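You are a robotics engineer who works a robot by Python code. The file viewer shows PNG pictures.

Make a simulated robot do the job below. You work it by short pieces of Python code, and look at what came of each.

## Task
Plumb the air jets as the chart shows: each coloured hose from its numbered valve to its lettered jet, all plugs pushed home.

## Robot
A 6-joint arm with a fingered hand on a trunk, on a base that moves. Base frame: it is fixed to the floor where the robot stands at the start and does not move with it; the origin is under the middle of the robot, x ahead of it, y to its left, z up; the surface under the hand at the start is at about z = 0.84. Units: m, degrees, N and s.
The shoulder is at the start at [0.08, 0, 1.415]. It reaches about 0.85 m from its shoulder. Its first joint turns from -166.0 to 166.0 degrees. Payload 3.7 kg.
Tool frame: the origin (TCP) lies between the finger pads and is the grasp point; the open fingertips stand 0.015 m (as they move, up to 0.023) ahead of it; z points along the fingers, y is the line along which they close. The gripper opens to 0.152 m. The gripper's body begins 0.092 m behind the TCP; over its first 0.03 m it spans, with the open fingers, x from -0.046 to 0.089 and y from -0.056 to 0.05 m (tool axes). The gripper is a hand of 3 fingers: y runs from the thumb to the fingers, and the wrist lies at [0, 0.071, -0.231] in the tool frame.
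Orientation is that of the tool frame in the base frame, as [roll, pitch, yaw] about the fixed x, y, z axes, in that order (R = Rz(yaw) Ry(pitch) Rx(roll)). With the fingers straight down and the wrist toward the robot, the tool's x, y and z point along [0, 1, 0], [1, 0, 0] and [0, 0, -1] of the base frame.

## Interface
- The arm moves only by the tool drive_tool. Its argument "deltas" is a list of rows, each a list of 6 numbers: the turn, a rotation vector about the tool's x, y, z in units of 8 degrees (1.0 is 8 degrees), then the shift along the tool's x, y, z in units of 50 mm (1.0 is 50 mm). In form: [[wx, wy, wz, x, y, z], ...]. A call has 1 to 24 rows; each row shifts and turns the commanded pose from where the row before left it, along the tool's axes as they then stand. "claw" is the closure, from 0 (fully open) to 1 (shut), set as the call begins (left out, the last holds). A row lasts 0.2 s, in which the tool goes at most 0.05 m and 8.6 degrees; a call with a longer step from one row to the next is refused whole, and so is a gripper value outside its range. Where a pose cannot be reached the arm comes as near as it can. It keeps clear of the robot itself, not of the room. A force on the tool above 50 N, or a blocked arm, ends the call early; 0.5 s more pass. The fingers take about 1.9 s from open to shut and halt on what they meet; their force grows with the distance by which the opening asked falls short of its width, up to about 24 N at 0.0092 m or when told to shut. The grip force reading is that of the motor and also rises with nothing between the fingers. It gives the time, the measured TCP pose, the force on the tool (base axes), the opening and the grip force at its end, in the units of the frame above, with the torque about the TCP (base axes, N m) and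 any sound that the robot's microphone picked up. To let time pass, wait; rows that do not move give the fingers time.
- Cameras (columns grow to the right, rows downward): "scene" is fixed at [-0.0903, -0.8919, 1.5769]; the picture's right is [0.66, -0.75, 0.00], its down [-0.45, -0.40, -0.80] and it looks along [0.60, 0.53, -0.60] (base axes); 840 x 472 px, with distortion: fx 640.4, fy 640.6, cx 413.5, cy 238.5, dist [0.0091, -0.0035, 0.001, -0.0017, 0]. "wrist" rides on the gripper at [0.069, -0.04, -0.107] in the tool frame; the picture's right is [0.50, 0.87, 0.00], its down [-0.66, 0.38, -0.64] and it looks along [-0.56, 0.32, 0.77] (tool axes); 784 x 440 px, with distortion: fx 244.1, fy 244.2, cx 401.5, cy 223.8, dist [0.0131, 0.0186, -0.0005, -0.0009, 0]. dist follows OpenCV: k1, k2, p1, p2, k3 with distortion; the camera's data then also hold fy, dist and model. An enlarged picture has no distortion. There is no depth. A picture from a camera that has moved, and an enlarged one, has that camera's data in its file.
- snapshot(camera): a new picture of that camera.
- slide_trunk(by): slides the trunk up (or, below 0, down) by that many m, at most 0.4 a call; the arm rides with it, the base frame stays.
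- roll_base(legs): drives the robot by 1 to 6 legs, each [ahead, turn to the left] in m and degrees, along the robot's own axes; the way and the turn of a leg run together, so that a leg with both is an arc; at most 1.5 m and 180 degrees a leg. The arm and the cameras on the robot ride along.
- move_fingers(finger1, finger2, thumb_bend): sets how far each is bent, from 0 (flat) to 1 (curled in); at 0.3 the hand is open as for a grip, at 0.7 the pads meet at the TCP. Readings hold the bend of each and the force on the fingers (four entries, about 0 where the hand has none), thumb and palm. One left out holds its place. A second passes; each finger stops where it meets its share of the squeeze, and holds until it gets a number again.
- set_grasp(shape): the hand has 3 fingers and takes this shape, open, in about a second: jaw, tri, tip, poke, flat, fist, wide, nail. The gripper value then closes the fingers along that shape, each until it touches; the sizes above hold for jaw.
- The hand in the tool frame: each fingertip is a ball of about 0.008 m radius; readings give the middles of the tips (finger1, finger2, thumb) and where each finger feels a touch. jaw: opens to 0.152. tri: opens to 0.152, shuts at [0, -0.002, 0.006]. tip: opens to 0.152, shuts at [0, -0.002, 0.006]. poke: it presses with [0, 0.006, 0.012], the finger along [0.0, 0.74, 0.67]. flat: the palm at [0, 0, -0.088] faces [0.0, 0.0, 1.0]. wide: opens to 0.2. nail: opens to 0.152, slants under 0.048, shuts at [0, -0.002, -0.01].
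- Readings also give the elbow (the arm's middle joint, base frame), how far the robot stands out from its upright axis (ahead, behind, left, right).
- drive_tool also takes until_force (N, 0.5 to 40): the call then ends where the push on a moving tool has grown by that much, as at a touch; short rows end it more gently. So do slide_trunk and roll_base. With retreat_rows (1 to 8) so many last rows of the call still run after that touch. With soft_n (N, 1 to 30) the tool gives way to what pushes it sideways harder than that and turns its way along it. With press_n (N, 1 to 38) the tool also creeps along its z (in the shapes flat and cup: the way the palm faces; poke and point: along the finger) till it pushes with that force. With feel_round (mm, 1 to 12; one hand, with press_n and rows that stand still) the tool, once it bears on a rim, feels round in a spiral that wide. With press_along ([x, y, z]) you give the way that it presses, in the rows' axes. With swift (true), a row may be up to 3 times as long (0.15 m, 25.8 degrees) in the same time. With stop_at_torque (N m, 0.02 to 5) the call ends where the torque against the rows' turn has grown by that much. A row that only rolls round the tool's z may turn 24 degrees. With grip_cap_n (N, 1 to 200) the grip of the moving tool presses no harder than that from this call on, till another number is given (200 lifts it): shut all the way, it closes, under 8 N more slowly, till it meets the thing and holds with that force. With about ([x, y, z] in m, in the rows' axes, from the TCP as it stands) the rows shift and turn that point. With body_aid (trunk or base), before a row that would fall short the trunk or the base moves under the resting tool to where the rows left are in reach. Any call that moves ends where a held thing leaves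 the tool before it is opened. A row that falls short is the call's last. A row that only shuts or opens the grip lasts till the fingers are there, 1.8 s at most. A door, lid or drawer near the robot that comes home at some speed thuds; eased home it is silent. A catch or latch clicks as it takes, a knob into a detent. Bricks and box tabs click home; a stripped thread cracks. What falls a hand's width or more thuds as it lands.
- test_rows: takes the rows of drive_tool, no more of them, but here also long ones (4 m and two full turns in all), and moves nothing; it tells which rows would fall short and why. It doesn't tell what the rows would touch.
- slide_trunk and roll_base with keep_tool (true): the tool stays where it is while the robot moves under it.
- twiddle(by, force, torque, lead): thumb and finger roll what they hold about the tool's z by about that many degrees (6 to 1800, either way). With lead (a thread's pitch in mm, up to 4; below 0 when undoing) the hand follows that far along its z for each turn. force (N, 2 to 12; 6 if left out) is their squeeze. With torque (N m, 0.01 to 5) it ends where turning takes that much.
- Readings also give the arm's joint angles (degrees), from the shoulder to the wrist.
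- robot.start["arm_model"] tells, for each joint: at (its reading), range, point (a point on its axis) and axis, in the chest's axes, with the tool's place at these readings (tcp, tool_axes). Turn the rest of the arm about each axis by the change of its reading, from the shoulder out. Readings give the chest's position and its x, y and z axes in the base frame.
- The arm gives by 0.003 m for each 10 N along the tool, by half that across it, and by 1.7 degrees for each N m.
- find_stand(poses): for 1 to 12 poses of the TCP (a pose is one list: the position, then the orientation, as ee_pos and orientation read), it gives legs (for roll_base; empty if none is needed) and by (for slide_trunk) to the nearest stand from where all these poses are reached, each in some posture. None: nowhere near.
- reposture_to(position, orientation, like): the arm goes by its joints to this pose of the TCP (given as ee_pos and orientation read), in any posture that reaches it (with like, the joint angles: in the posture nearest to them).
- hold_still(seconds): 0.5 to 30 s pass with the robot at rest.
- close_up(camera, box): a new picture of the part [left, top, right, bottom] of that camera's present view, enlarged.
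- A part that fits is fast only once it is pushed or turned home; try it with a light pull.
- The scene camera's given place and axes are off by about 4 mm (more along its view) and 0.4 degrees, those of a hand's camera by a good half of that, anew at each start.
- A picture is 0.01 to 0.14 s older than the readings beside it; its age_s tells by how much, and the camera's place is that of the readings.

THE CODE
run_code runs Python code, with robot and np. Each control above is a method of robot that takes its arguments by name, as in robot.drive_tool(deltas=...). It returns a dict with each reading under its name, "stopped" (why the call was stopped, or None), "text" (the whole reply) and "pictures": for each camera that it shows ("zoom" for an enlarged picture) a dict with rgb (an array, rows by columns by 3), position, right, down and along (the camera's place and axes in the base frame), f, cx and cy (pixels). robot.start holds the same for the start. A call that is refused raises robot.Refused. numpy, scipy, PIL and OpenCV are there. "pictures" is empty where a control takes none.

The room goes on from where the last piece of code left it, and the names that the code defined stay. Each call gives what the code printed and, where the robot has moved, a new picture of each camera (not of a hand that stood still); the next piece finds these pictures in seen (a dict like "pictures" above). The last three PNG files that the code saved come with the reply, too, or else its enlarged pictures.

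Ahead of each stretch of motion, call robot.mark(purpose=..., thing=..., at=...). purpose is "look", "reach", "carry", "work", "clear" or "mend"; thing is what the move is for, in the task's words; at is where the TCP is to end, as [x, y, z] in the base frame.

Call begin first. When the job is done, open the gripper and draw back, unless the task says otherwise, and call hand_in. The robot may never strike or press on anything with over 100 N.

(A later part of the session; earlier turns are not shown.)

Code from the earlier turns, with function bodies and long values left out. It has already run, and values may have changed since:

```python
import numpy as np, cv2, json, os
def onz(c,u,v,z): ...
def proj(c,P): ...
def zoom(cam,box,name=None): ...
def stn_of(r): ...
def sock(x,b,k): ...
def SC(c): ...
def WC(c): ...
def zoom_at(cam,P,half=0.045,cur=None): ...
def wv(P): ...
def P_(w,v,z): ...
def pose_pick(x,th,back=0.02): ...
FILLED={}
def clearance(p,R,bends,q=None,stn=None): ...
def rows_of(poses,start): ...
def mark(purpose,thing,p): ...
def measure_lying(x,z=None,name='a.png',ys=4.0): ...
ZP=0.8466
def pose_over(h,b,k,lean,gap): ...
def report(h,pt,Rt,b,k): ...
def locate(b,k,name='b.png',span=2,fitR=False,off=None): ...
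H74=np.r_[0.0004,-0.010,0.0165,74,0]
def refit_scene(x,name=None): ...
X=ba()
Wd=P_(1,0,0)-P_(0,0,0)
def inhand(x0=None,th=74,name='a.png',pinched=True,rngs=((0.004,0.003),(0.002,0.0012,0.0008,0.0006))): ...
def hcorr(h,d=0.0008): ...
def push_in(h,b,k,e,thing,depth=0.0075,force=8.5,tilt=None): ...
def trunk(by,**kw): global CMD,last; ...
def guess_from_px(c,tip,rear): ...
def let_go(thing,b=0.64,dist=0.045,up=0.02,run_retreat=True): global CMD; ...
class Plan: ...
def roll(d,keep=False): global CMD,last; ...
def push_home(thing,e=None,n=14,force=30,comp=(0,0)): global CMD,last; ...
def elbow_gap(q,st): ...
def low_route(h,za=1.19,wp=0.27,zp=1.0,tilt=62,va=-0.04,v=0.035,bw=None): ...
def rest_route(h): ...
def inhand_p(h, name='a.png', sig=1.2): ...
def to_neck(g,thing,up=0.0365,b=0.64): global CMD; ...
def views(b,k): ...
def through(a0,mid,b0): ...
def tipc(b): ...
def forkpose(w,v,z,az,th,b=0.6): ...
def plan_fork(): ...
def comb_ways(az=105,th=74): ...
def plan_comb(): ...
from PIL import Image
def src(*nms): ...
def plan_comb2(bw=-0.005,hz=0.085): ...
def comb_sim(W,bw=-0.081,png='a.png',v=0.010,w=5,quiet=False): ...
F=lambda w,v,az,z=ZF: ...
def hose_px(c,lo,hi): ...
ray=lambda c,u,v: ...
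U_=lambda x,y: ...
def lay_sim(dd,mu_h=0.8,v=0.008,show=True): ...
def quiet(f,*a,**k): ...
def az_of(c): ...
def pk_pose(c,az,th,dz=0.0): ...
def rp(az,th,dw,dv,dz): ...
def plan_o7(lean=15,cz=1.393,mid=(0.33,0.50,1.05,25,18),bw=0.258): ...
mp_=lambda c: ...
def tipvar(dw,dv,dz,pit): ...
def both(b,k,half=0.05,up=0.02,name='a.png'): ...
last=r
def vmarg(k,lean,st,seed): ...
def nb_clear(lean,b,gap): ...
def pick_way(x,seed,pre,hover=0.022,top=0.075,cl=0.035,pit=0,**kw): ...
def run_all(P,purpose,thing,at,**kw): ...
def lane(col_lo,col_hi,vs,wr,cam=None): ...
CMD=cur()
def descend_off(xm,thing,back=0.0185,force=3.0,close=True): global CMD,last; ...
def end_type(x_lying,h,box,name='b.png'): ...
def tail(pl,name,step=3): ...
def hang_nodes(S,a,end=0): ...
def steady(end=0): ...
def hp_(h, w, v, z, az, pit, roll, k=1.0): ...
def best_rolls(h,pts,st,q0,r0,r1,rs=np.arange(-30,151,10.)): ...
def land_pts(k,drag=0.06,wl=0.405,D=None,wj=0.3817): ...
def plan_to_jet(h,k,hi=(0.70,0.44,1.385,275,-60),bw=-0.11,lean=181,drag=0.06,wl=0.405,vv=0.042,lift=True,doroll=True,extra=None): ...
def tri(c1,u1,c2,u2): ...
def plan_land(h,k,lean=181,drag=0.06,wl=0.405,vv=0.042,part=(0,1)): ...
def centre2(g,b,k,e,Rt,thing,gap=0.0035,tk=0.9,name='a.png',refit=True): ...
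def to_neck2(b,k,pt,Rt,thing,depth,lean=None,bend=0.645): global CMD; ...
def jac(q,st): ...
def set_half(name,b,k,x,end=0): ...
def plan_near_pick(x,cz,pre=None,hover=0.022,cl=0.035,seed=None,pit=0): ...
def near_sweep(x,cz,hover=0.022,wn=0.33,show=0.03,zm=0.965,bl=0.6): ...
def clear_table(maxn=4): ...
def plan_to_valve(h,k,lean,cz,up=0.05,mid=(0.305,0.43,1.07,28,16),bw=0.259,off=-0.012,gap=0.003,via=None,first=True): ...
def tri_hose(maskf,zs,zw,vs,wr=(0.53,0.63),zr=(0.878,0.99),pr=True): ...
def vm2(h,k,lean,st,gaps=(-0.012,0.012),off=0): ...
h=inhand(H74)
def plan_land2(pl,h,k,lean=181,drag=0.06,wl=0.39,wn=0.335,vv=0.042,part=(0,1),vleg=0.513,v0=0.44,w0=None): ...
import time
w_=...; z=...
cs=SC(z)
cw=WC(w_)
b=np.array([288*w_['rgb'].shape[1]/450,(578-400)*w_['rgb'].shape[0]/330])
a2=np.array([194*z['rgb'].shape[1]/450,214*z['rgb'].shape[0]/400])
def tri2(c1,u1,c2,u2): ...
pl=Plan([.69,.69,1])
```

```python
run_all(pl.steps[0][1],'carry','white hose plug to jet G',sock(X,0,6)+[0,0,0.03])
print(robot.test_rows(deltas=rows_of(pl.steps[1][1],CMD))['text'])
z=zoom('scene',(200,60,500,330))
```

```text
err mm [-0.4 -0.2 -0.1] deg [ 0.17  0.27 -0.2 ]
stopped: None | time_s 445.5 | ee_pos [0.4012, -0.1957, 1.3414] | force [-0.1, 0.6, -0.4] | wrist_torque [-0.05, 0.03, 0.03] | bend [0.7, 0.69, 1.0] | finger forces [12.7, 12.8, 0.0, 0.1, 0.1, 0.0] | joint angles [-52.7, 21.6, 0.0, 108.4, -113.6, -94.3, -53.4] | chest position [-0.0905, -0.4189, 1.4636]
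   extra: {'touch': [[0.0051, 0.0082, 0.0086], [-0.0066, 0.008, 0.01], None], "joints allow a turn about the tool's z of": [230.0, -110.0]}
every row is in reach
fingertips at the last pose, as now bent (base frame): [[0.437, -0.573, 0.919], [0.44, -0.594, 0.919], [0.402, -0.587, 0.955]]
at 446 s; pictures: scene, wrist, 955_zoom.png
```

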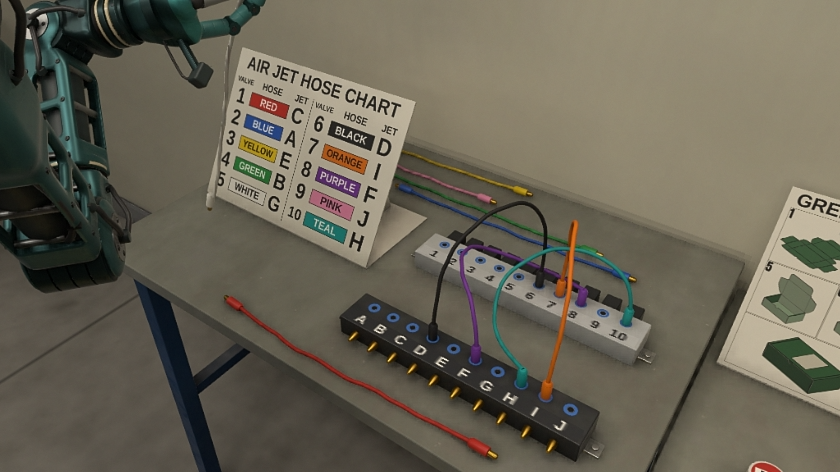

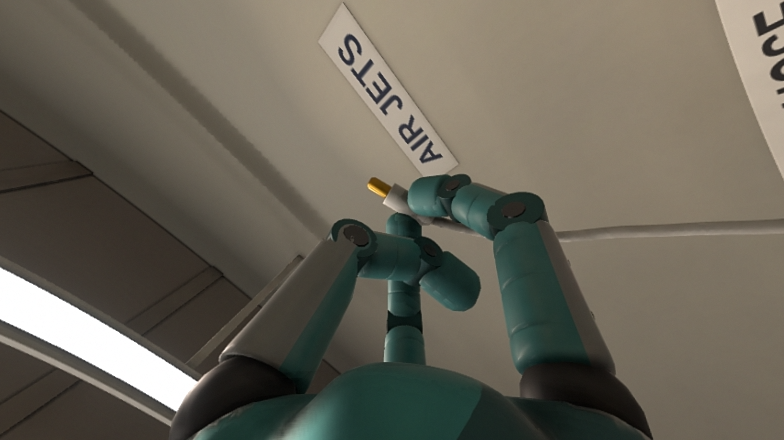

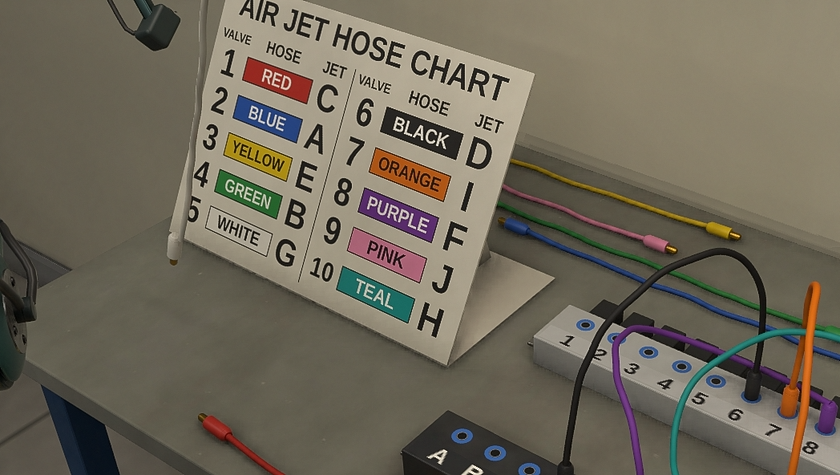

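```python
time.sleep(3.0)
z=SC(zoom('scene',(170,130,330,290))); im=z['rgb'].copy()
for v_ in (0.08,0.10,0.12,0.14,0.16):
    u=proj(z,np.array([P_(0.39,v_,0.88)]))[0]; cv2.circle(im,tuple(np.round(u).astype(int)),3,(255,0,0),1)
Image.fromarray(im).save('a.png')
```

```text
at 449 s; pictures: a.png
```

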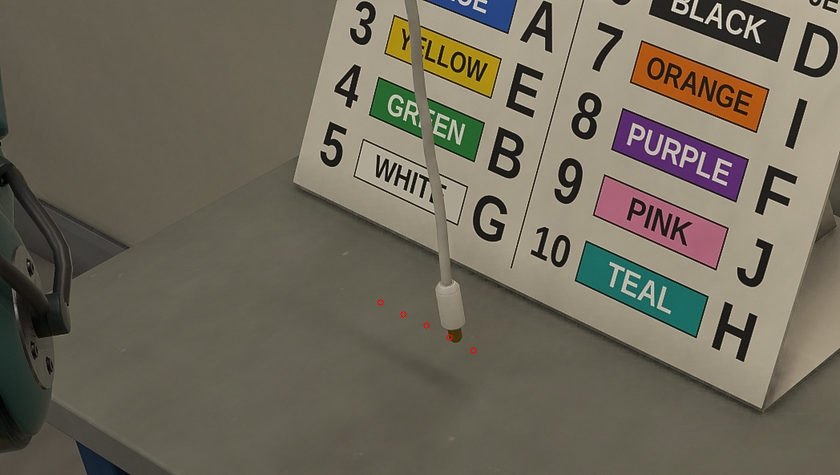

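```python
run_all(pl.steps[1][1],'carry','white hose plug to jet G',sock(X,0,6)+[0,0,0.03])
h=inhand(h); pt,Rt=locate(0,6); g=hcorr(h); e=report(g,pt,Rt,0,6)
zs,zw=both(0,6,name='c.png')
```

```text
err mm [ 1.3 -1.7 -0.2] deg [ 0.14  0.08 -0.05]
stopped: None | time_s 458.0 | ee_pos [0.4344, -0.585, 0.9141] | force [-0.6, 0.2, 0.0] | wrist_torque [-0.04, 0.05, 0.01] | bend [0.69, 0.69, 1.0] | finger forces [13.8, 12.9, 0.1, 0.1, 0.0, 0.1] | joint angles [44.3, 4.7, 0.0, 76.8, 26.1, -60.6, -53.8] | chest position [-0.0907, -0.4193, 1.4636]
   extra: {'touch': [[0.0062, 0.0079, 0.0103], [-0.0062, 0.0076, 0.0094], None], "joints allow a turn about the tool's z of": [100.0, -70.0]}
in hand: shoulder [-0.0017 -0.0092  0.0149] theta 72.1 skew -6.6 pinch back 0.0201 x 0.0006 out 0.0029 [89] med 0.109 tipmid -0.0003
locate: n [31, 40] med px 0.06 tool - reading mm (w,v,z) [ 0.2 -0.9  1.7] deg [ 0.    0.2  -0.17] dR -0.00005
pin tip - socket (w,v,z) mm [ 1.4  4.1 11.9] tilt (w,v) deg [-0.  6.]
at 459 s; pictures: scene, wrist, a.png, b.png, c.png
```

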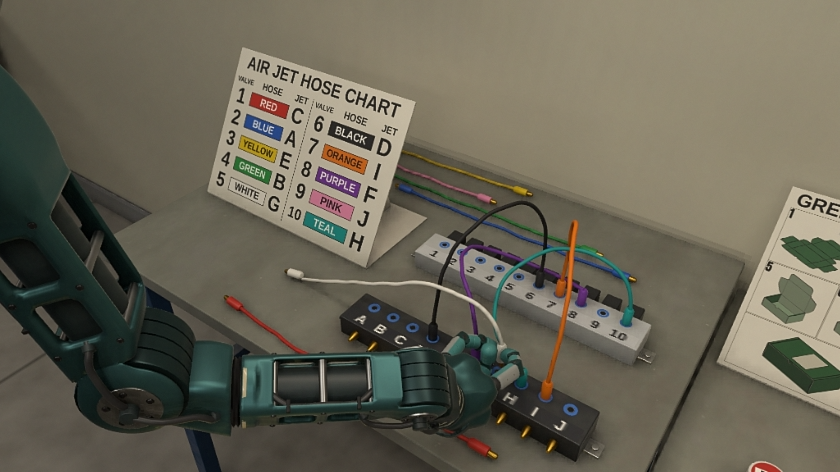

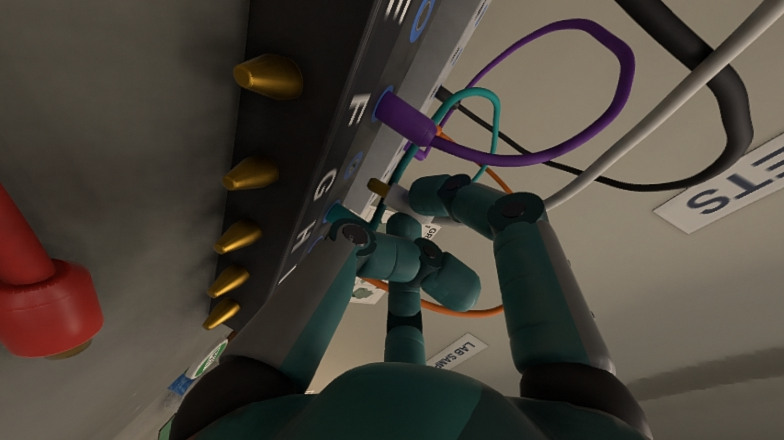

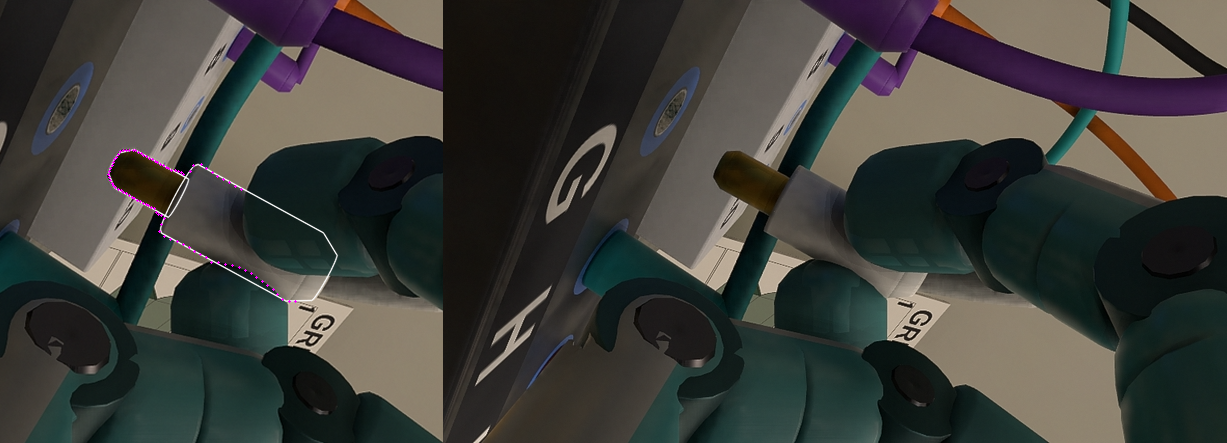

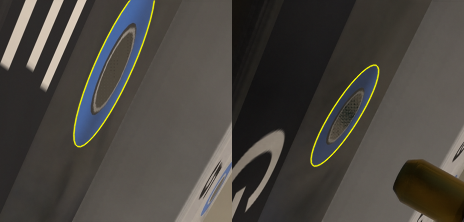

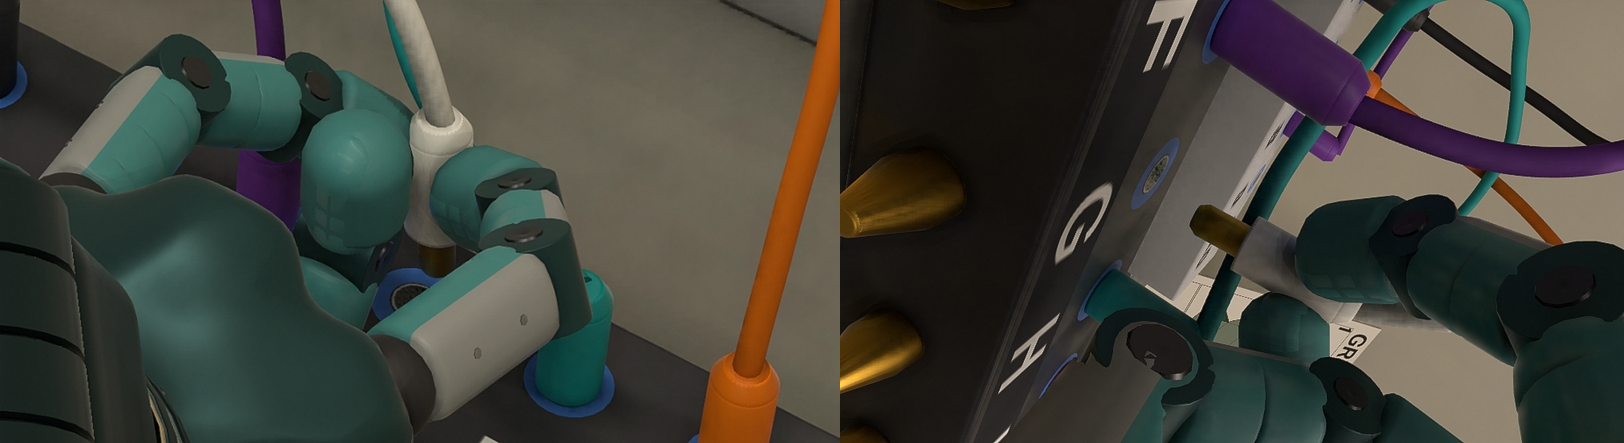

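```python
for lean in (175,181,187):
  for gap in (0.0035,-0.007,-0.0105):
    pq=pose_over(g,0,6,lean,gap); cl=clearance(pq[0],pq[1],[.69,.69,1]); print(lean,gap,{k:(round(v[0],4),v[1]) for k,v in cl.items() if v[0]<0.012})
```

```text
175 0.0035 {'plugF': (np.float64(0.0103), 'f1.tip'), 'plugH': (np.float64(0.0101), 'f2.tip'), 'h_teal': (np.float64(0.0104), 'f2.tip'), 'h_purple': (np.float64(0.0067), 'f1.1')}
175 -0.007 {'nozzles': (np.float64(0.0092), 'f3.0'), 'plugF': (np.float64(0.0043), 'f1.1'), 'plugH': (np.float64(0.0067), 'f2.1'), 'h_teal': (np.float64(0.0096), 'f2.1'), 'h_purple': (np.float64(0.0056), 'f1.1')}
175 -0.0105 {'nozzles': (np.float64(0.006), 'f3.0'), 'plugF': (np.float64(0.0026), 'f1.1'), 'plugH': (np.float64(0.0063), 'f2.1'), 'h_teal': (np.float64(0.0093), 'f2.1'), 'h_purple': (np.float64(0.0053), 'f1.1')}
181 0.0035 {'plugF': (np.float64(0.012), 'f1.tip'), 'plugH': (np.float64(0.0079), 'f2.tip'), 'h_teal': (np.float64(0.0089), 'f2.tip'), 'h_purple': (np.float64(0.0096), 'f1.1')}
181 -0.007 {'nozzles': (np.float64(0.0094), 'f3.0'), 'plugF': (np.float64(0.0068), 'f1.1'), 'plugH': (np.float64(0.0034), 'f2.1'), 'h_teal': (np.float64(0.0063), 'f2.1'), 'h_purple': (np.float64(0.0086), 'f1.1')}
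181 -0.0105 {'nozzles': (np.float64(0.0063), 'f3.0'), 'plugF': (np.float64(0.0054), 'f1.1'), 'plugH': (np.float64(0.0031), 'f2.1'), 'h_teal': (np.float64(0.0061), 'f2.1'), 'h_purple': (np.float64(0.0081), 'f1.1')}
187 0.0035 {'plugH': (np.float64(0.0059), 'f2.tip'), 'h_teal': (np.float64(0.0071), 'f2.tip')}
187 -0.007 {'nozzles': (np.float64(0.0094), 'f3.0'), 'plugF': (np.float64(0.0093), 'f1.tip'), 'plugH': (np.float64(0.0002), 'f2.1'), 'h_teal': (np.float64(0.0031), 'f2.1'), 'h_purple': (np.float64(0.0115), 'f1.1')}
187 -0.0105 {'nozzles': (np.float64(0.0062), 'f3.0'), 'plugF': (np.float64(0.0082), 'f1.1'), 'plugH': (np.float64(-0.0003), 'f2.1'), 'h_teal': (np.float64(0.0027), 'f2.1'), 'h_purple': (np.float64(0.011), 'f1.1')}
at 459 s; pictures: none, as the robot has not moved
```

```python
e,pt,Rt,g=centre2(g,0,6,e,Rt,'white hose plug into jet G',tk=0.8)
```

```text
err mm [1.  0.3 0.5] deg [-0.04 -0.13 -0.17]
stopped: None | time_s 459.9 | ee_pos [0.4324, -0.5813, 0.9065] | force [-0.3, -0.6, -0.7] | wrist_torque [-0.03, 0.01, 0.04] | bend [0.69, 0.69, 1.0] | finger forces [13.4, 13.4, 0.1, 0.1, 0.1, 0.0] | joint angles [45.6, 5.9, 0.0, 73.1, 30.0, -62.0, -55.3] | chest position [-0.0907, -0.4194, 1.4636]
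   extra: {'touch': [[0.0059, 0.0076, 0.0098], [-0.0055, 0.0082, 0.0085], None], "joints allow a turn about the tool's z of": [80.0, -70.0]}
locate: n [40, 39] med px 0.06 tool - reading mm (w,v,z) [-0.1  0.1  1.2] deg [ 0.07  0.06 -0.1 ] dR -0.00007
in hand: shoulder [-0.0016 -0.0092  0.0147] theta 72.2 skew -6.8 back 0.0200 out 0.0027 [93] med 0.121
pin tip - socket (w,v,z) mm [-0.6 -1.   3.9] tilt (w,v) deg [0.3 1.5]
at 460 s; pictures: scene, wrist, b.png, a.png
```

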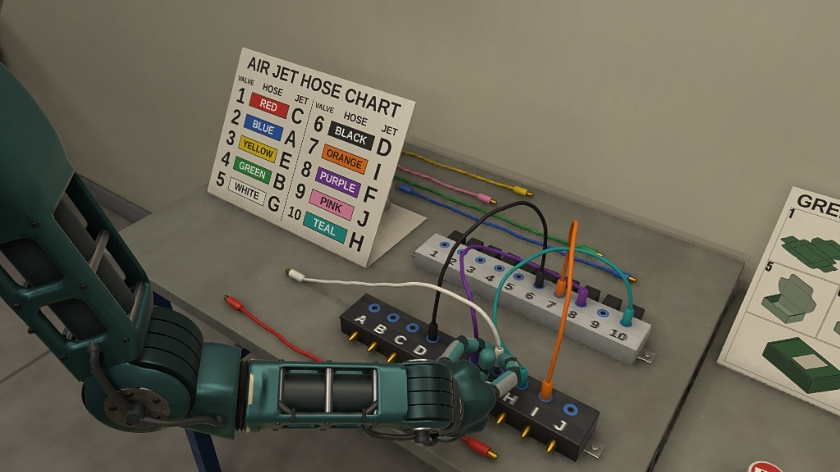

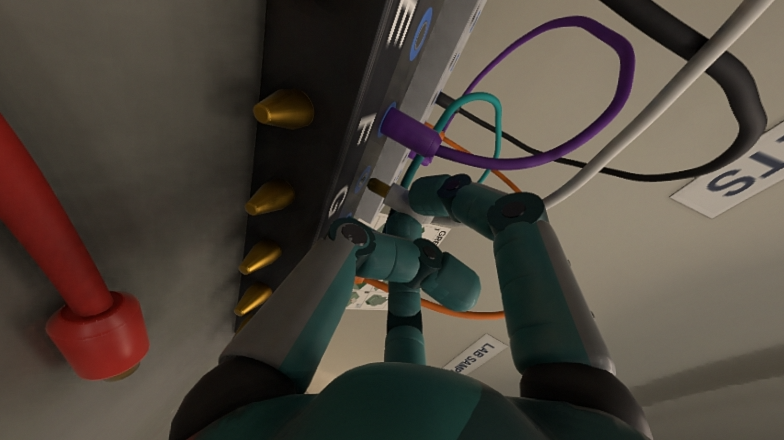

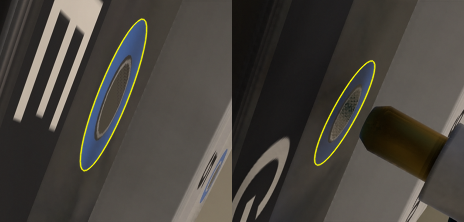

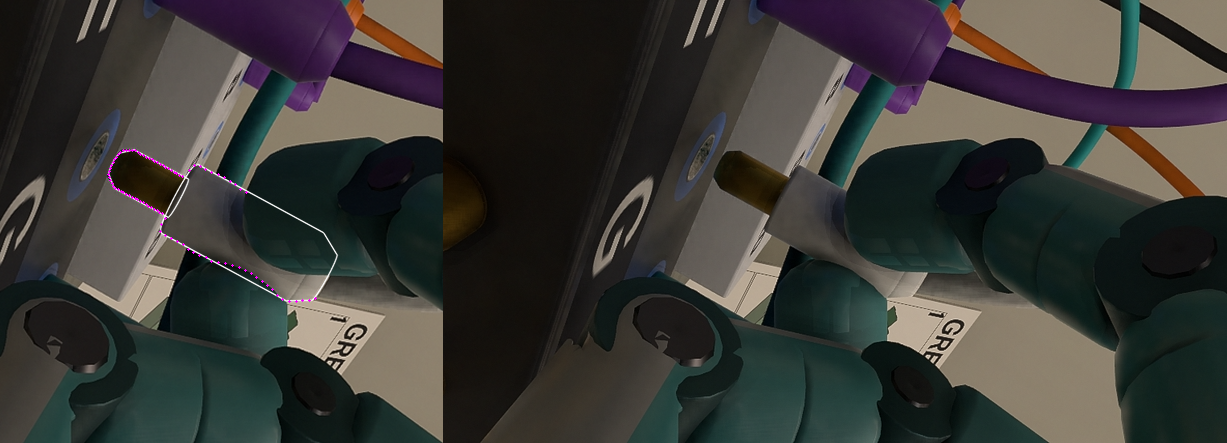

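```python
r=push_in(g,0,6,e,'white hose plug into jet G',depth=0.0105,force=7.5)
pt,Rt=locate(0,6); g2=hcorr(inhand_p(hcorr(g,-0.0008))); e=report(g2,pt,Rt,0,6)
```

```text
err mm [ 1.  -1.2  3. ] deg [-0.19 -0.55 -0.2 ]
stopped: None | time_s 462.6 | ee_pos [0.4332, -0.5837, 0.8946] | force [-2.5, -0.1, 6.0] | wrist_torque [-0.01, -0.05, 0.04] | bend [0.69, 0.69, 1.0] | finger forces [11.6, 11.3, 0.0, 0.1, 0.0, 0.1] | joint angles [45.7, 7.3, 0.0, 68.0, 31.4, -58.6, -57.8] | chest position [-0.0895, -0.4186, 1.4632]
   extra: {'touch': [[0.0063, 0.0087, 0.0082], [-0.0062, 0.0082, 0.0088], None], "joints allow a turn about the tool's z of": [70.0, -70.0]}
  went down mm 11.9 => depth about 8.0
locate: n [40, 2] med px 0.10 tool - reading mm (w,v,z) [-0.4 -0.5  1.1] deg [ 0.16  0.12 -0.17] dR -0.00000
in hand: shoulder [-0.0015 -0.0082  0.0148] theta 72.2 skew -6.9 back 0.0191 out 0.0032 [57] med 0.093
pin tip - socket (w,v,z) mm [ 0.3  1.  -7.1] tilt (w,v) deg [0.6 1.7]
at 463 s; pictures: scene, wrist, b.png, a.png
```

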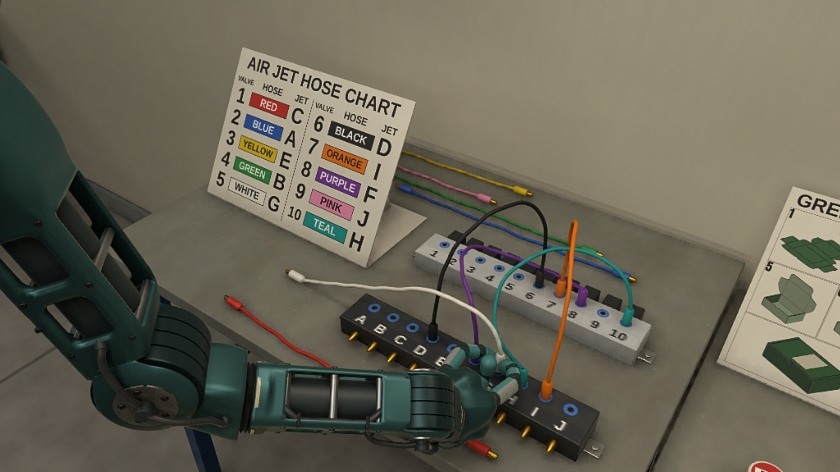

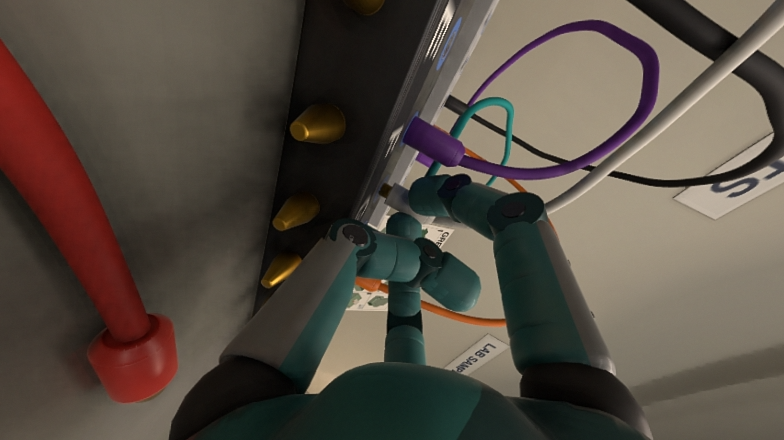

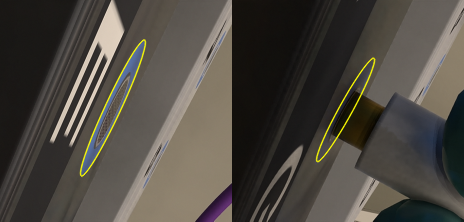

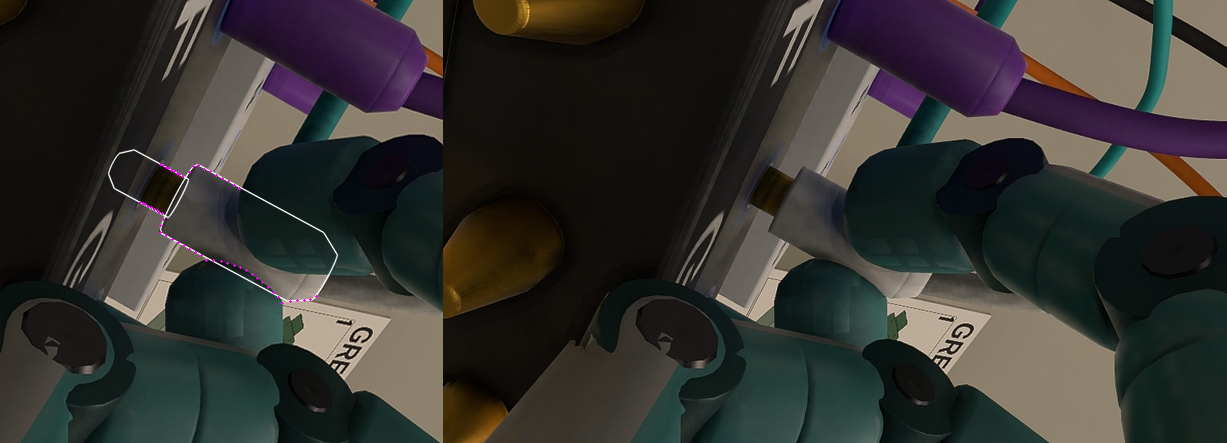

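```python
e=to_neck2(0,6,pt,Rt,'white hose plug in jet G',0.0071,lean=180)
zs,zw=both(0,6)
```

```text
err mm [ 0.7 -1.   0.4] deg [-0.13 -0.24 -0.18]
stopped: None | time_s 463.5 | ee_pos [0.4329, -0.5835, 0.8945] | force [-0.1, 0.5, 1.4] | wrist_torque [-0.03, -0.03, -0.03] | bend [0.69, 0.69, 1.0] | finger forces [11.7, 11.6, 0.0, 0.0, 0.0, 0.0] | joint angles [45.7, 7.1, 0.0, 68.6, 31.1, -59.0, -57.4] | chest position [-0.0893, -0.4193, 1.4636]
   extra: {'touch': [[0.0057, 0.0082, 0.0079], [-0.0066, 0.0078, 0.0093], None], "joints allow a turn about the tool's z of": [70.0, -70.0]}
stopped: None | time_s 464.8 | ee_pos [0.4325, -0.5828, 0.8943] | force [-0.1, 0.3, -0.4] | bend [0.64, 0.65, 0.98] | finger forces [0.1, 0.0, 0.1, 0.0, 0.1, 0.0]
   extra: {'mean force': [-0.22, 0.21, 0.7]}
  shift (w,v,z) mm [ 6.   0.4 19.9] turn 5.7
  err mm [0.1 1.3 0.1] deg [0.17 0.02 0.03]
stopped: None | time_s 465.8 | ee_pos [0.4388, -0.5816, 0.9141] | force [0.0, 0.0, -0.1] | wrist_torque [0.04, 0.04, 0.01] | bend [0.64, 0.64, 1.0] | finger forces [0.1, 0.0, 0.1, 0.1, 0.0, 0.1] | joint angles [43.7, 4.6, 0.0, 75.0, 27.8, -57.0, -54.8] | chest position [-0.0897, -0.4192, 1.4636]
   extra: {"joints allow a turn about the tool's z of": [90.0, -60.0]}
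locate: n [32, 22] med px 0.09 tool - reading mm (w,v,z) [0.7 0.6 0.6] deg [ 0.17 -0.04  0.07] dR -0.00001
NECK - socket mm [ 1.3 -0.2 41.3]
at 466 s; pictures: scene, wrist, b.png, a.png
```

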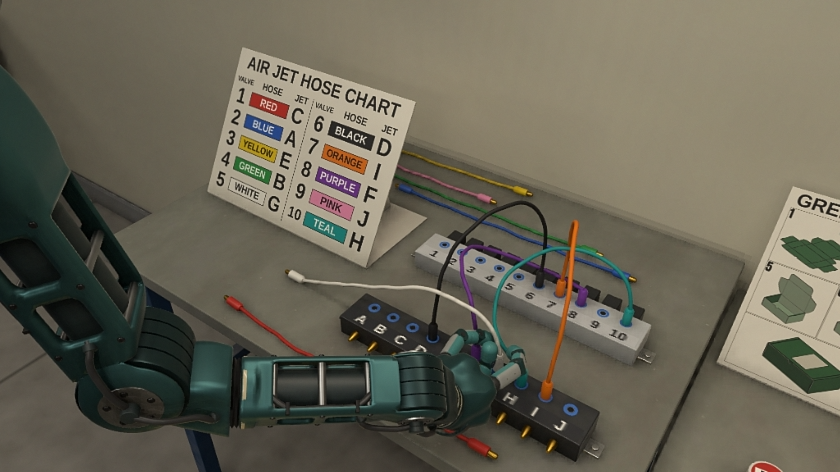

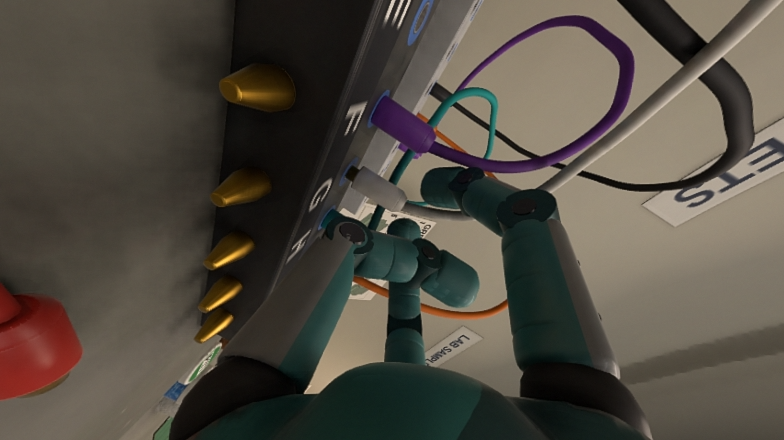

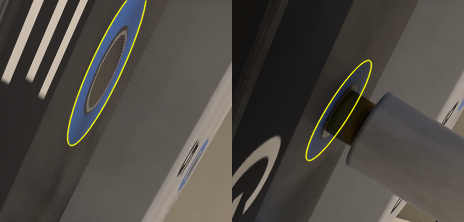

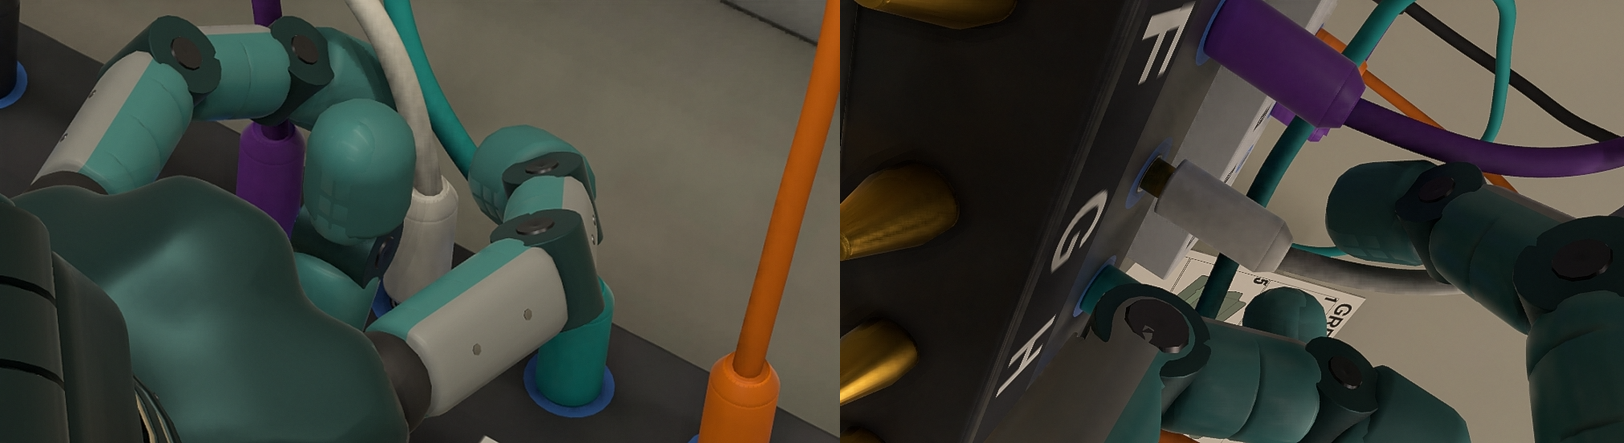

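```python
r=push_home('white hose plug in jet G',e,n=15,force=30,comp=(-0.13,-0.2))
zs,zw=both(0,6)
```

```text
stopped: None | time_s 466.9 | ee_pos [0.4397, -0.5831, 0.9141] | force [0.0, -0.8, 1.6] | bend [0.7, 0.71, 1.0] | finger forces [0.0, 0.3, 0.1, 0.0, 0.0, 0.0]
   extra: {'mean force': [0.81, -0.18, 0.79], 'touch': [None, [-0.0033, -0.0005, 0.0041], None]}
  err mm [ 4.1 -3.3 14.6] deg [-0.46 -1.66 -0.36]
stopped: None | time_s 470.4 | ee_pos [0.4376, -0.5817, 0.8996] | force [1.3, -0.3, 30.4] | wrist_torque [0.01, -0.12, 0.0] | bend [0.7, 0.69, 1.0] | finger forces [12.7, 13.6, 0.0, 0.0, 0.0, 0.0] | joint angles [43.5, 5.6, 0.0, 69.0, 30.3, -51.1, -58.2] | chest position [-0.0938, -0.4179, 1.4641]
   extra: {'touch': [[0.0062, 0.0032, 0.0025], [-0.0068, 0.0045, 0.0026], None], "joints allow a turn about the tool's z of": [70.0, -50.0], 'heard': 'snap'}
SOUND: ['heard: snap']
at 470 s; pictures: scene, wrist, a.png
```

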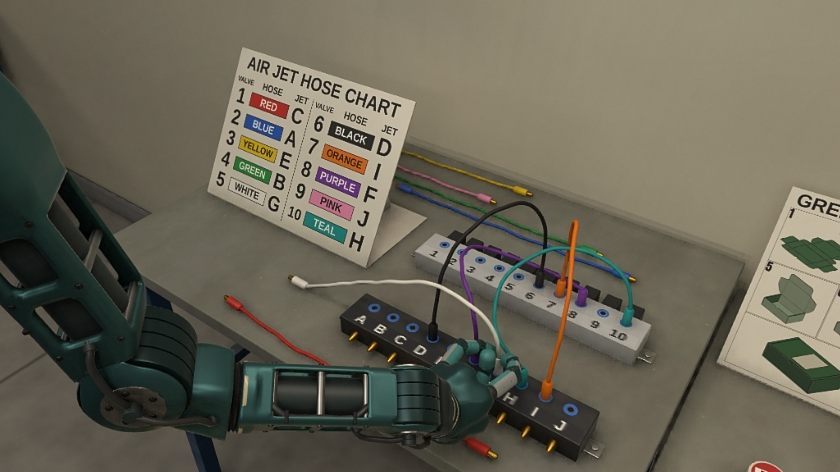

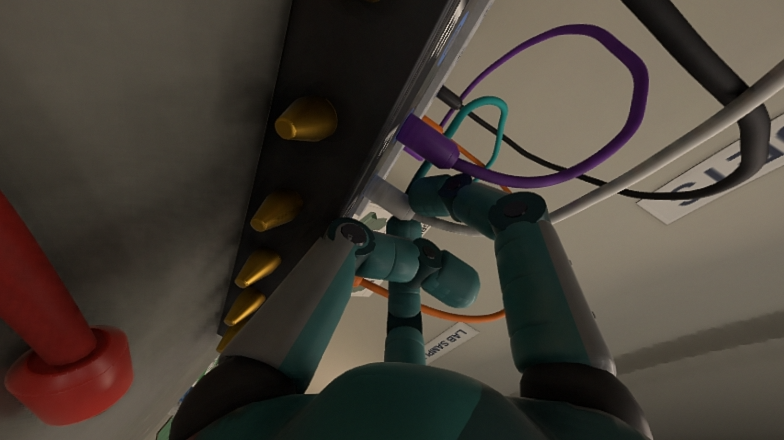

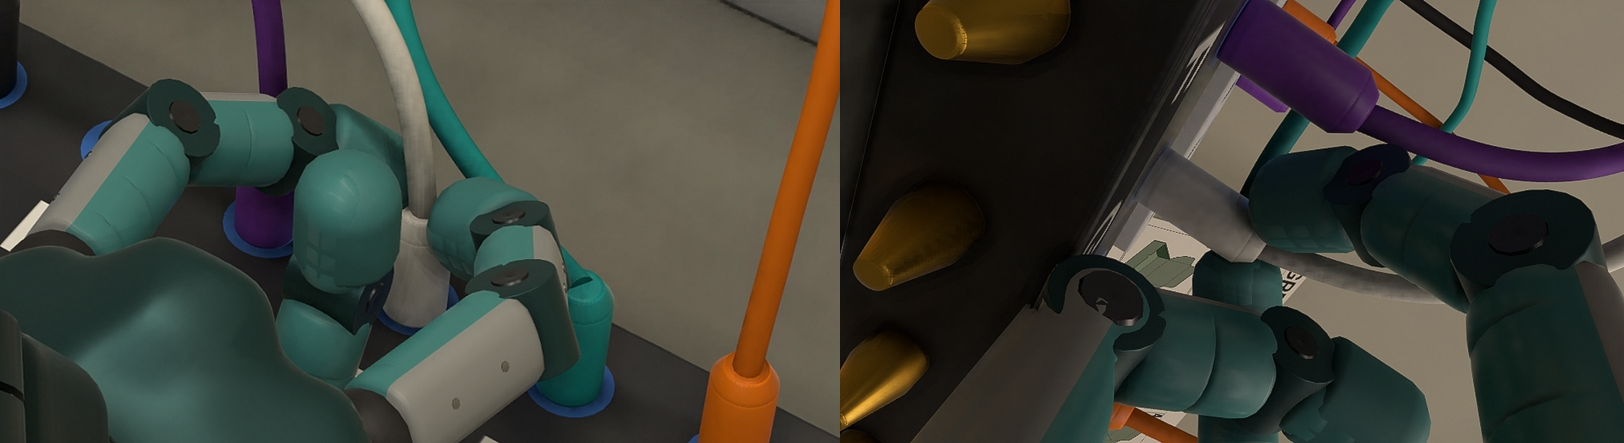

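```python
let_go('white hose plug in jet G',run_retreat=False); FILLED[(0,6)]='white'
z=SC(zoom('scene',(265,255,345,305))); Image.fromarray(z['rgb']).save('a.png'); print(z['rgb'].shape)
```

```text
err mm [ 3.3 -2.1  3.4] deg [-0.08 -0.41 -0.27]
stopped: None | time_s 471.2 | ee_pos [0.4368, -0.5805, 0.9024] | force [6.2, -2.5, 4.9] | wrist_torque [-0.03, 0.01, -0.04] | bend [0.7, 0.69, 1.0] | finger forces [6.6, 10.2, 0.1, 0.0, 0.0, 0.1] | joint angles [43.6, 4.6, 0.0, 72.3, 28.6, -54.1, -56.2] | chest position [-0.0894, -0.4188, 1.4637]
   extra: {'touch': [[0.0049, 0.0025, 0.0033], [-0.0067, 0.0028, 0.0036], None], "joints allow a turn about the tool's z of": [80.0, -60.0]}
stopped: None | time_s 472.4 | ee_pos [0.4335, -0.5784, 0.8993] | force [0.0, -0.4, 0.8] | bend [0.64, 0.65, 1.0] | finger forces [0.1, 0.6, 0.1, 0.1, 0.1, 0.0]
   extra: {'mean force': [1.36, -1.16, 1.58], 'touch': [None, [-0.0109, 0.0061, 0.0078], None]}
(475, 840, 3)
at 472 s; pictures: scene, wrist, a.png
```

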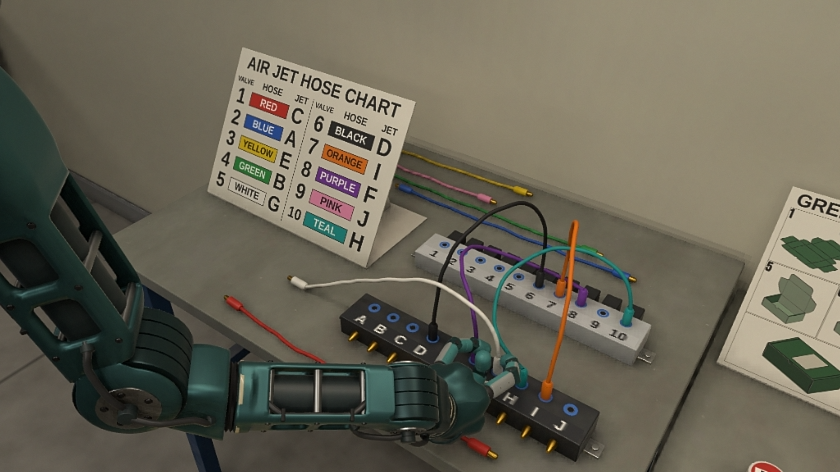

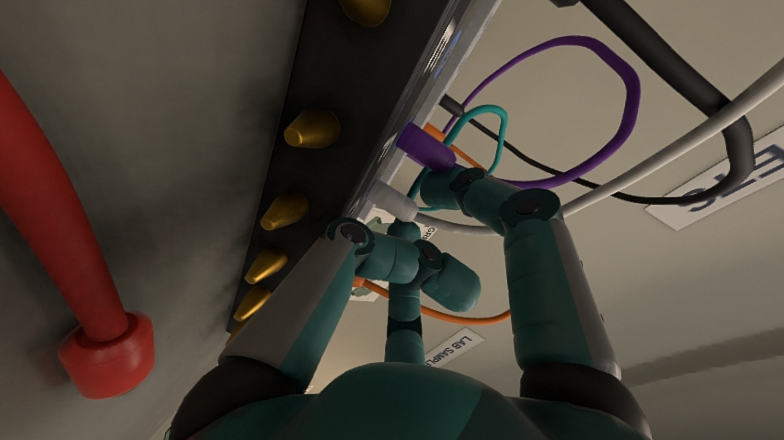

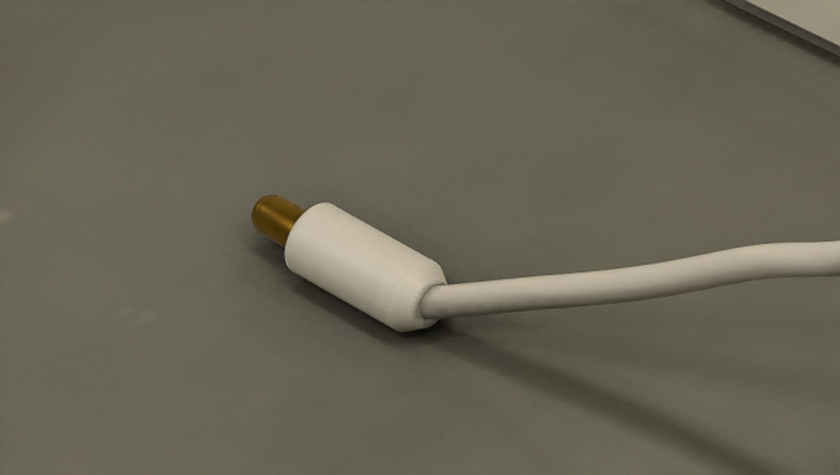

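```python
xL=refit_scene(guess_from_px(z,(256,210),(428,302)),name='b.png')
Qw=set_half('white',0,6,xL); print(np.round(Qw[::3],3))
pl=near_sweep(xL,1.42,bl=0.62); pl.show(H74,2)
```

```text
scene: [0.3751 0.2256 0.8466] yaw 88.7 [94] 0.050
[[0.381 0.624 0.865]
 [0.381 0.62  0.929]
 [0.381 0.573 0.972]
 [0.379 0.509 0.972]
 [0.378 0.448 0.948]
 [0.377 0.391 0.916]
 [0.376 0.334 0.884]
 [0.375 0.275 0.855]
 [0.375 0.213 0.847]]
rows 17 ikerr 0.0000 margin 3 (10, [3, 8, 104, 33, -112, 66]) max dq 15 end [-5, 23, 67, 56, -84, 93] {'jets': (0.0299, 'f3.1', 0), 'nozzles': (0.0233, 'f3.0', 0), 'plugF': (0.0061, 'f1.tip', 0), 'plugH': (0.0154, 'f2.tip', 0), 'plugG': (0.0045, 'f2.tip', 0), 'h_teal': (0.0154, 'f2.tip', 0), 'h_purple': (0.0077, 'f1.tip', 0), 'h_white': (0.0066, 'f2.tip', 0)}
ride {'table': (0.023, 'f2.tip'), 'h_white': (0.017, 'f1.tip')} 
ok True elbow 0.128
0.0 [0.385 0.619 0.885] [ 0. -0. -1.] 180 [ 44   5  72  29 -54 -57]
0.4 [0.352 0.606 0.908] [-0.06 -0.06 -1.  ] 176 [ 44  -3  89  23 -65 -44]
0.8 [0.335 0.56  0.925] [-0.19 -0.21 -0.96] 169 [ 32  -8 105  14 -80 -15]
1.2 [0.329 0.508 0.936] [-0.29 -0.39 -0.87] 163 [ 19  -7 112  12 -95  12]
1.6 [0.329 0.452 0.944] [-0.34 -0.57 -0.75] 160 [   9   -1  112   17 -107   36]
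2.0 [0.334 0.401 0.949] [-0.34 -0.75 -0.57] 162 [   5    5  108   27 -112   57]
2.4 [0.341 0.35  0.95 ] [-0.29 -0.88 -0.38] 178 [   2   11  100   38 -110   74]
2.8 [0.353 0.297 0.942] [-0.19 -0.97 -0.17] 226 [   0   16   88   48 -103   85]
3.2 [0.369 0.241 0.921] [-0.03 -1.   -0.02] 262 [ -3  21  73  55 -90  92]
3.9 [0.376 0.223 0.909] [ 0.02 -1.   -0.  ] 269 [ -5  23  67  56 -84  93]
4.2 [0.376 0.223 0.898] [ 0.02 -1.   -0.  ] 269 [ -5  23  67  56 -84  93]
4.6 [0.376 0.223 0.877] [ 0.02 -1.   -0.  ] 269 [ -5  23  67  56 -84  93]
4.9 [0.376 0.223 0.866] [ 0.02 -1.   -0.  ] 269 [ -5  23  67  56 -84  93]
at 476 s; pictures: b.png
```

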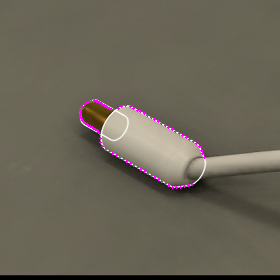

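```python
pl=near_sweep(xL,1.42,bl=0.48)
pk_,Rk_=pose_pick(xL,74,0.0185)
if pl.ok:
    run_all(pl.steps[0][1],'reach','loose plug of the white hose',pk_)
    trunk(1.42-stn_of(last)[3])
    xm=measure_lying(xL)
```

```text
rows 17 ikerr 0.0000 margin 8 (10, [4, 5, 107, 35, -107, 65]) max dq 14 end [-5, 23, 67, 56, -84, 93] {'nozzles': (0.0233, 'f3.0', 0), 'plugF': (0.0063, 'f1.tip', 0), 'plugH': (0.0156, 'f2.tip', 0), 'plugG': (0.0046, 'f2.tip', 0), 'h_teal': (0.0156, 'f2.tip', 0), 'h_purple': (0.0078, 'f1.tip', 0), 'h_white': (0.0067, 'f2.tip', 0)}
ride {'table': (0.023, 'f2.tip'), 'h_white': (0.017, 'f1.tip')} 
ok True elbow 0.122
  err mm [-0.3  0.7 -0.2] deg [-0.42  0.27  0.05]
stopped: None | time_s 484.0 | ee_pos [0.3969, -0.1966, 0.9222] | force [-0.9, 0.0, -0.6] | wrist_torque [0.0, -0.02, -0.02] | bend [0.64, 0.64, 1.0] | finger forces [0.0, 0.0, 0.1, 0.1, 0.1, 0.0] | joint angles [-5.5, 22.7, 0.0, 67.0, 55.5, -84.5, 93.7] | chest position [-0.0884, -0.4188, 1.4633]
   extra: {"joints allow a turn about the tool's z of": [60.0, -280.0]}
stopped: None | time_s 485.1 | ee_pos [0.3967, -0.1972, 0.8795] | force [0.5, -0.3, -0.1] | joint angles [-5.5, 22.5, 0.0, 67.4, 55.5, -84.6, 93.6] | chest position [-0.0903, -0.4194, 1.4207]
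plug [0.3746 0.2261 0.8466] yaw 88.7 shift mm [-0.5 -0.6 -0. ] [23] 0.012
at 485 s; pictures: scene, wrist, a.png
```

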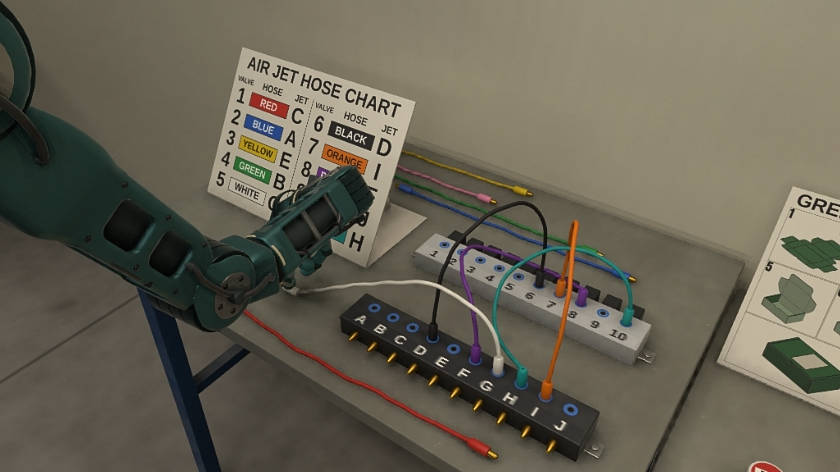

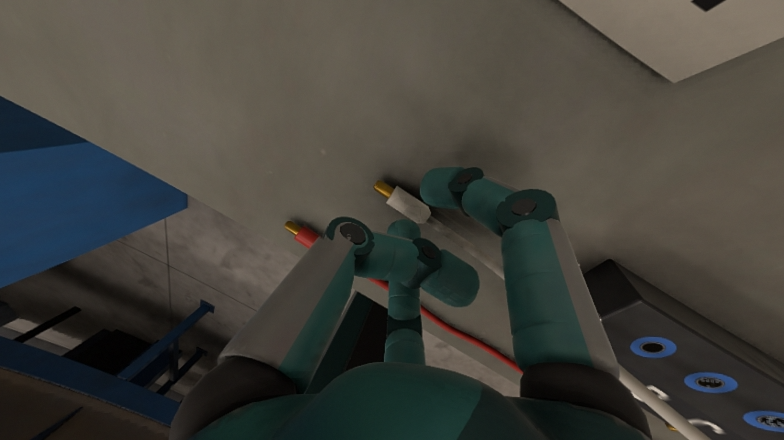

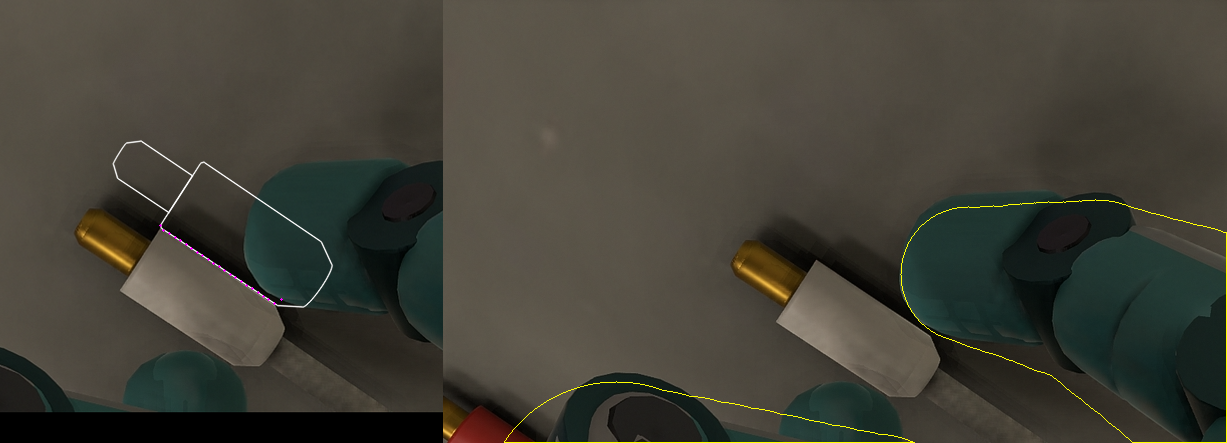

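```python
x2=xL.copy(); x2[:3]+=-Wd*0.016
xm=measure_lying(x2); xm=measure_lying(xm)
```

```text
plug [0.3603 0.2287 0.8466] yaw 88.4 shift mm [ 1.5 -3.   0. ] [23] 0.013
plug [0.357  0.2359 0.8466] yaw 89.6 shift mm [-2.5 -7.4 -0. ] [18] 0.107
at 490 s; pictures: a.png
```

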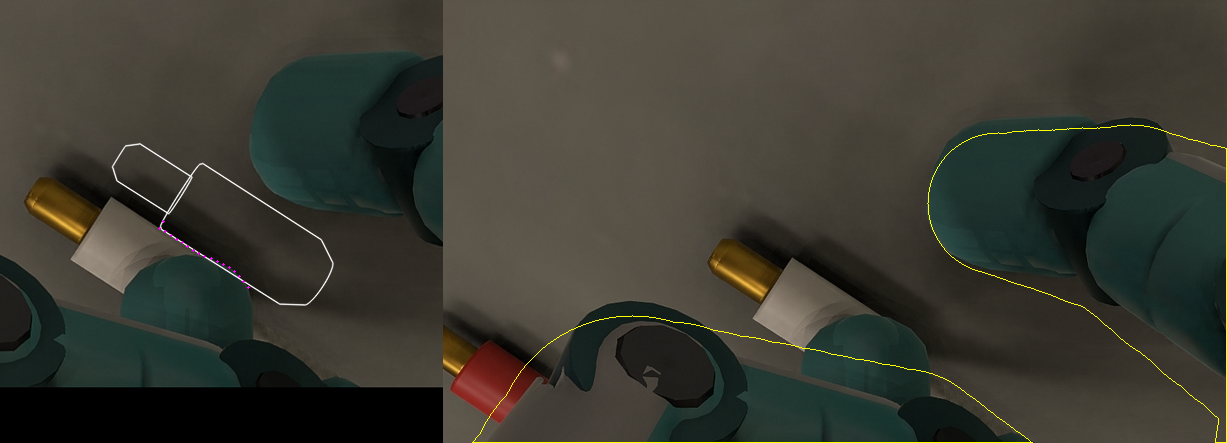

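```python
def pin_pos(x0):
    cw=zoom_at('wrist',x0,0.07); hsv=cv2.cvtColor(cw['rgb'],cv2.COLOR_RGB2HSV); m=cv2.inRange(hsv,np.array((12,150,40)),np.array((30,255,255)))
    n,l,s,c=cv2.connectedComponentsWithStats(m); o=[np.round(wv(onz(cw,*c[i],ZP))[:2],4).tolist()+[int(s[i,4])] for i in range(1,n) if s[i,4]>80]; return o,cw
for i in range(3):
    o,cw=pin_pos(P_(0.335,0.225,ZP)); print(o); time.sleep(1.0)
zs=SC(zoom('scene',(200,200,560,410)))
Image.fromarray(np.vstack([cv2.resize(cw['rgb'],(840,472)),zs['rgb']])).save('a.png')
```

```text
[[0.3267, 0.2181, 592], [0.2792, 0.1689, 752]]
[[0.3251, 0.2183, 262], [0.2792, 0.1689, 741]]
[[0.2793, 0.1689, 750]]
at 497 s; pictures: a.png
```

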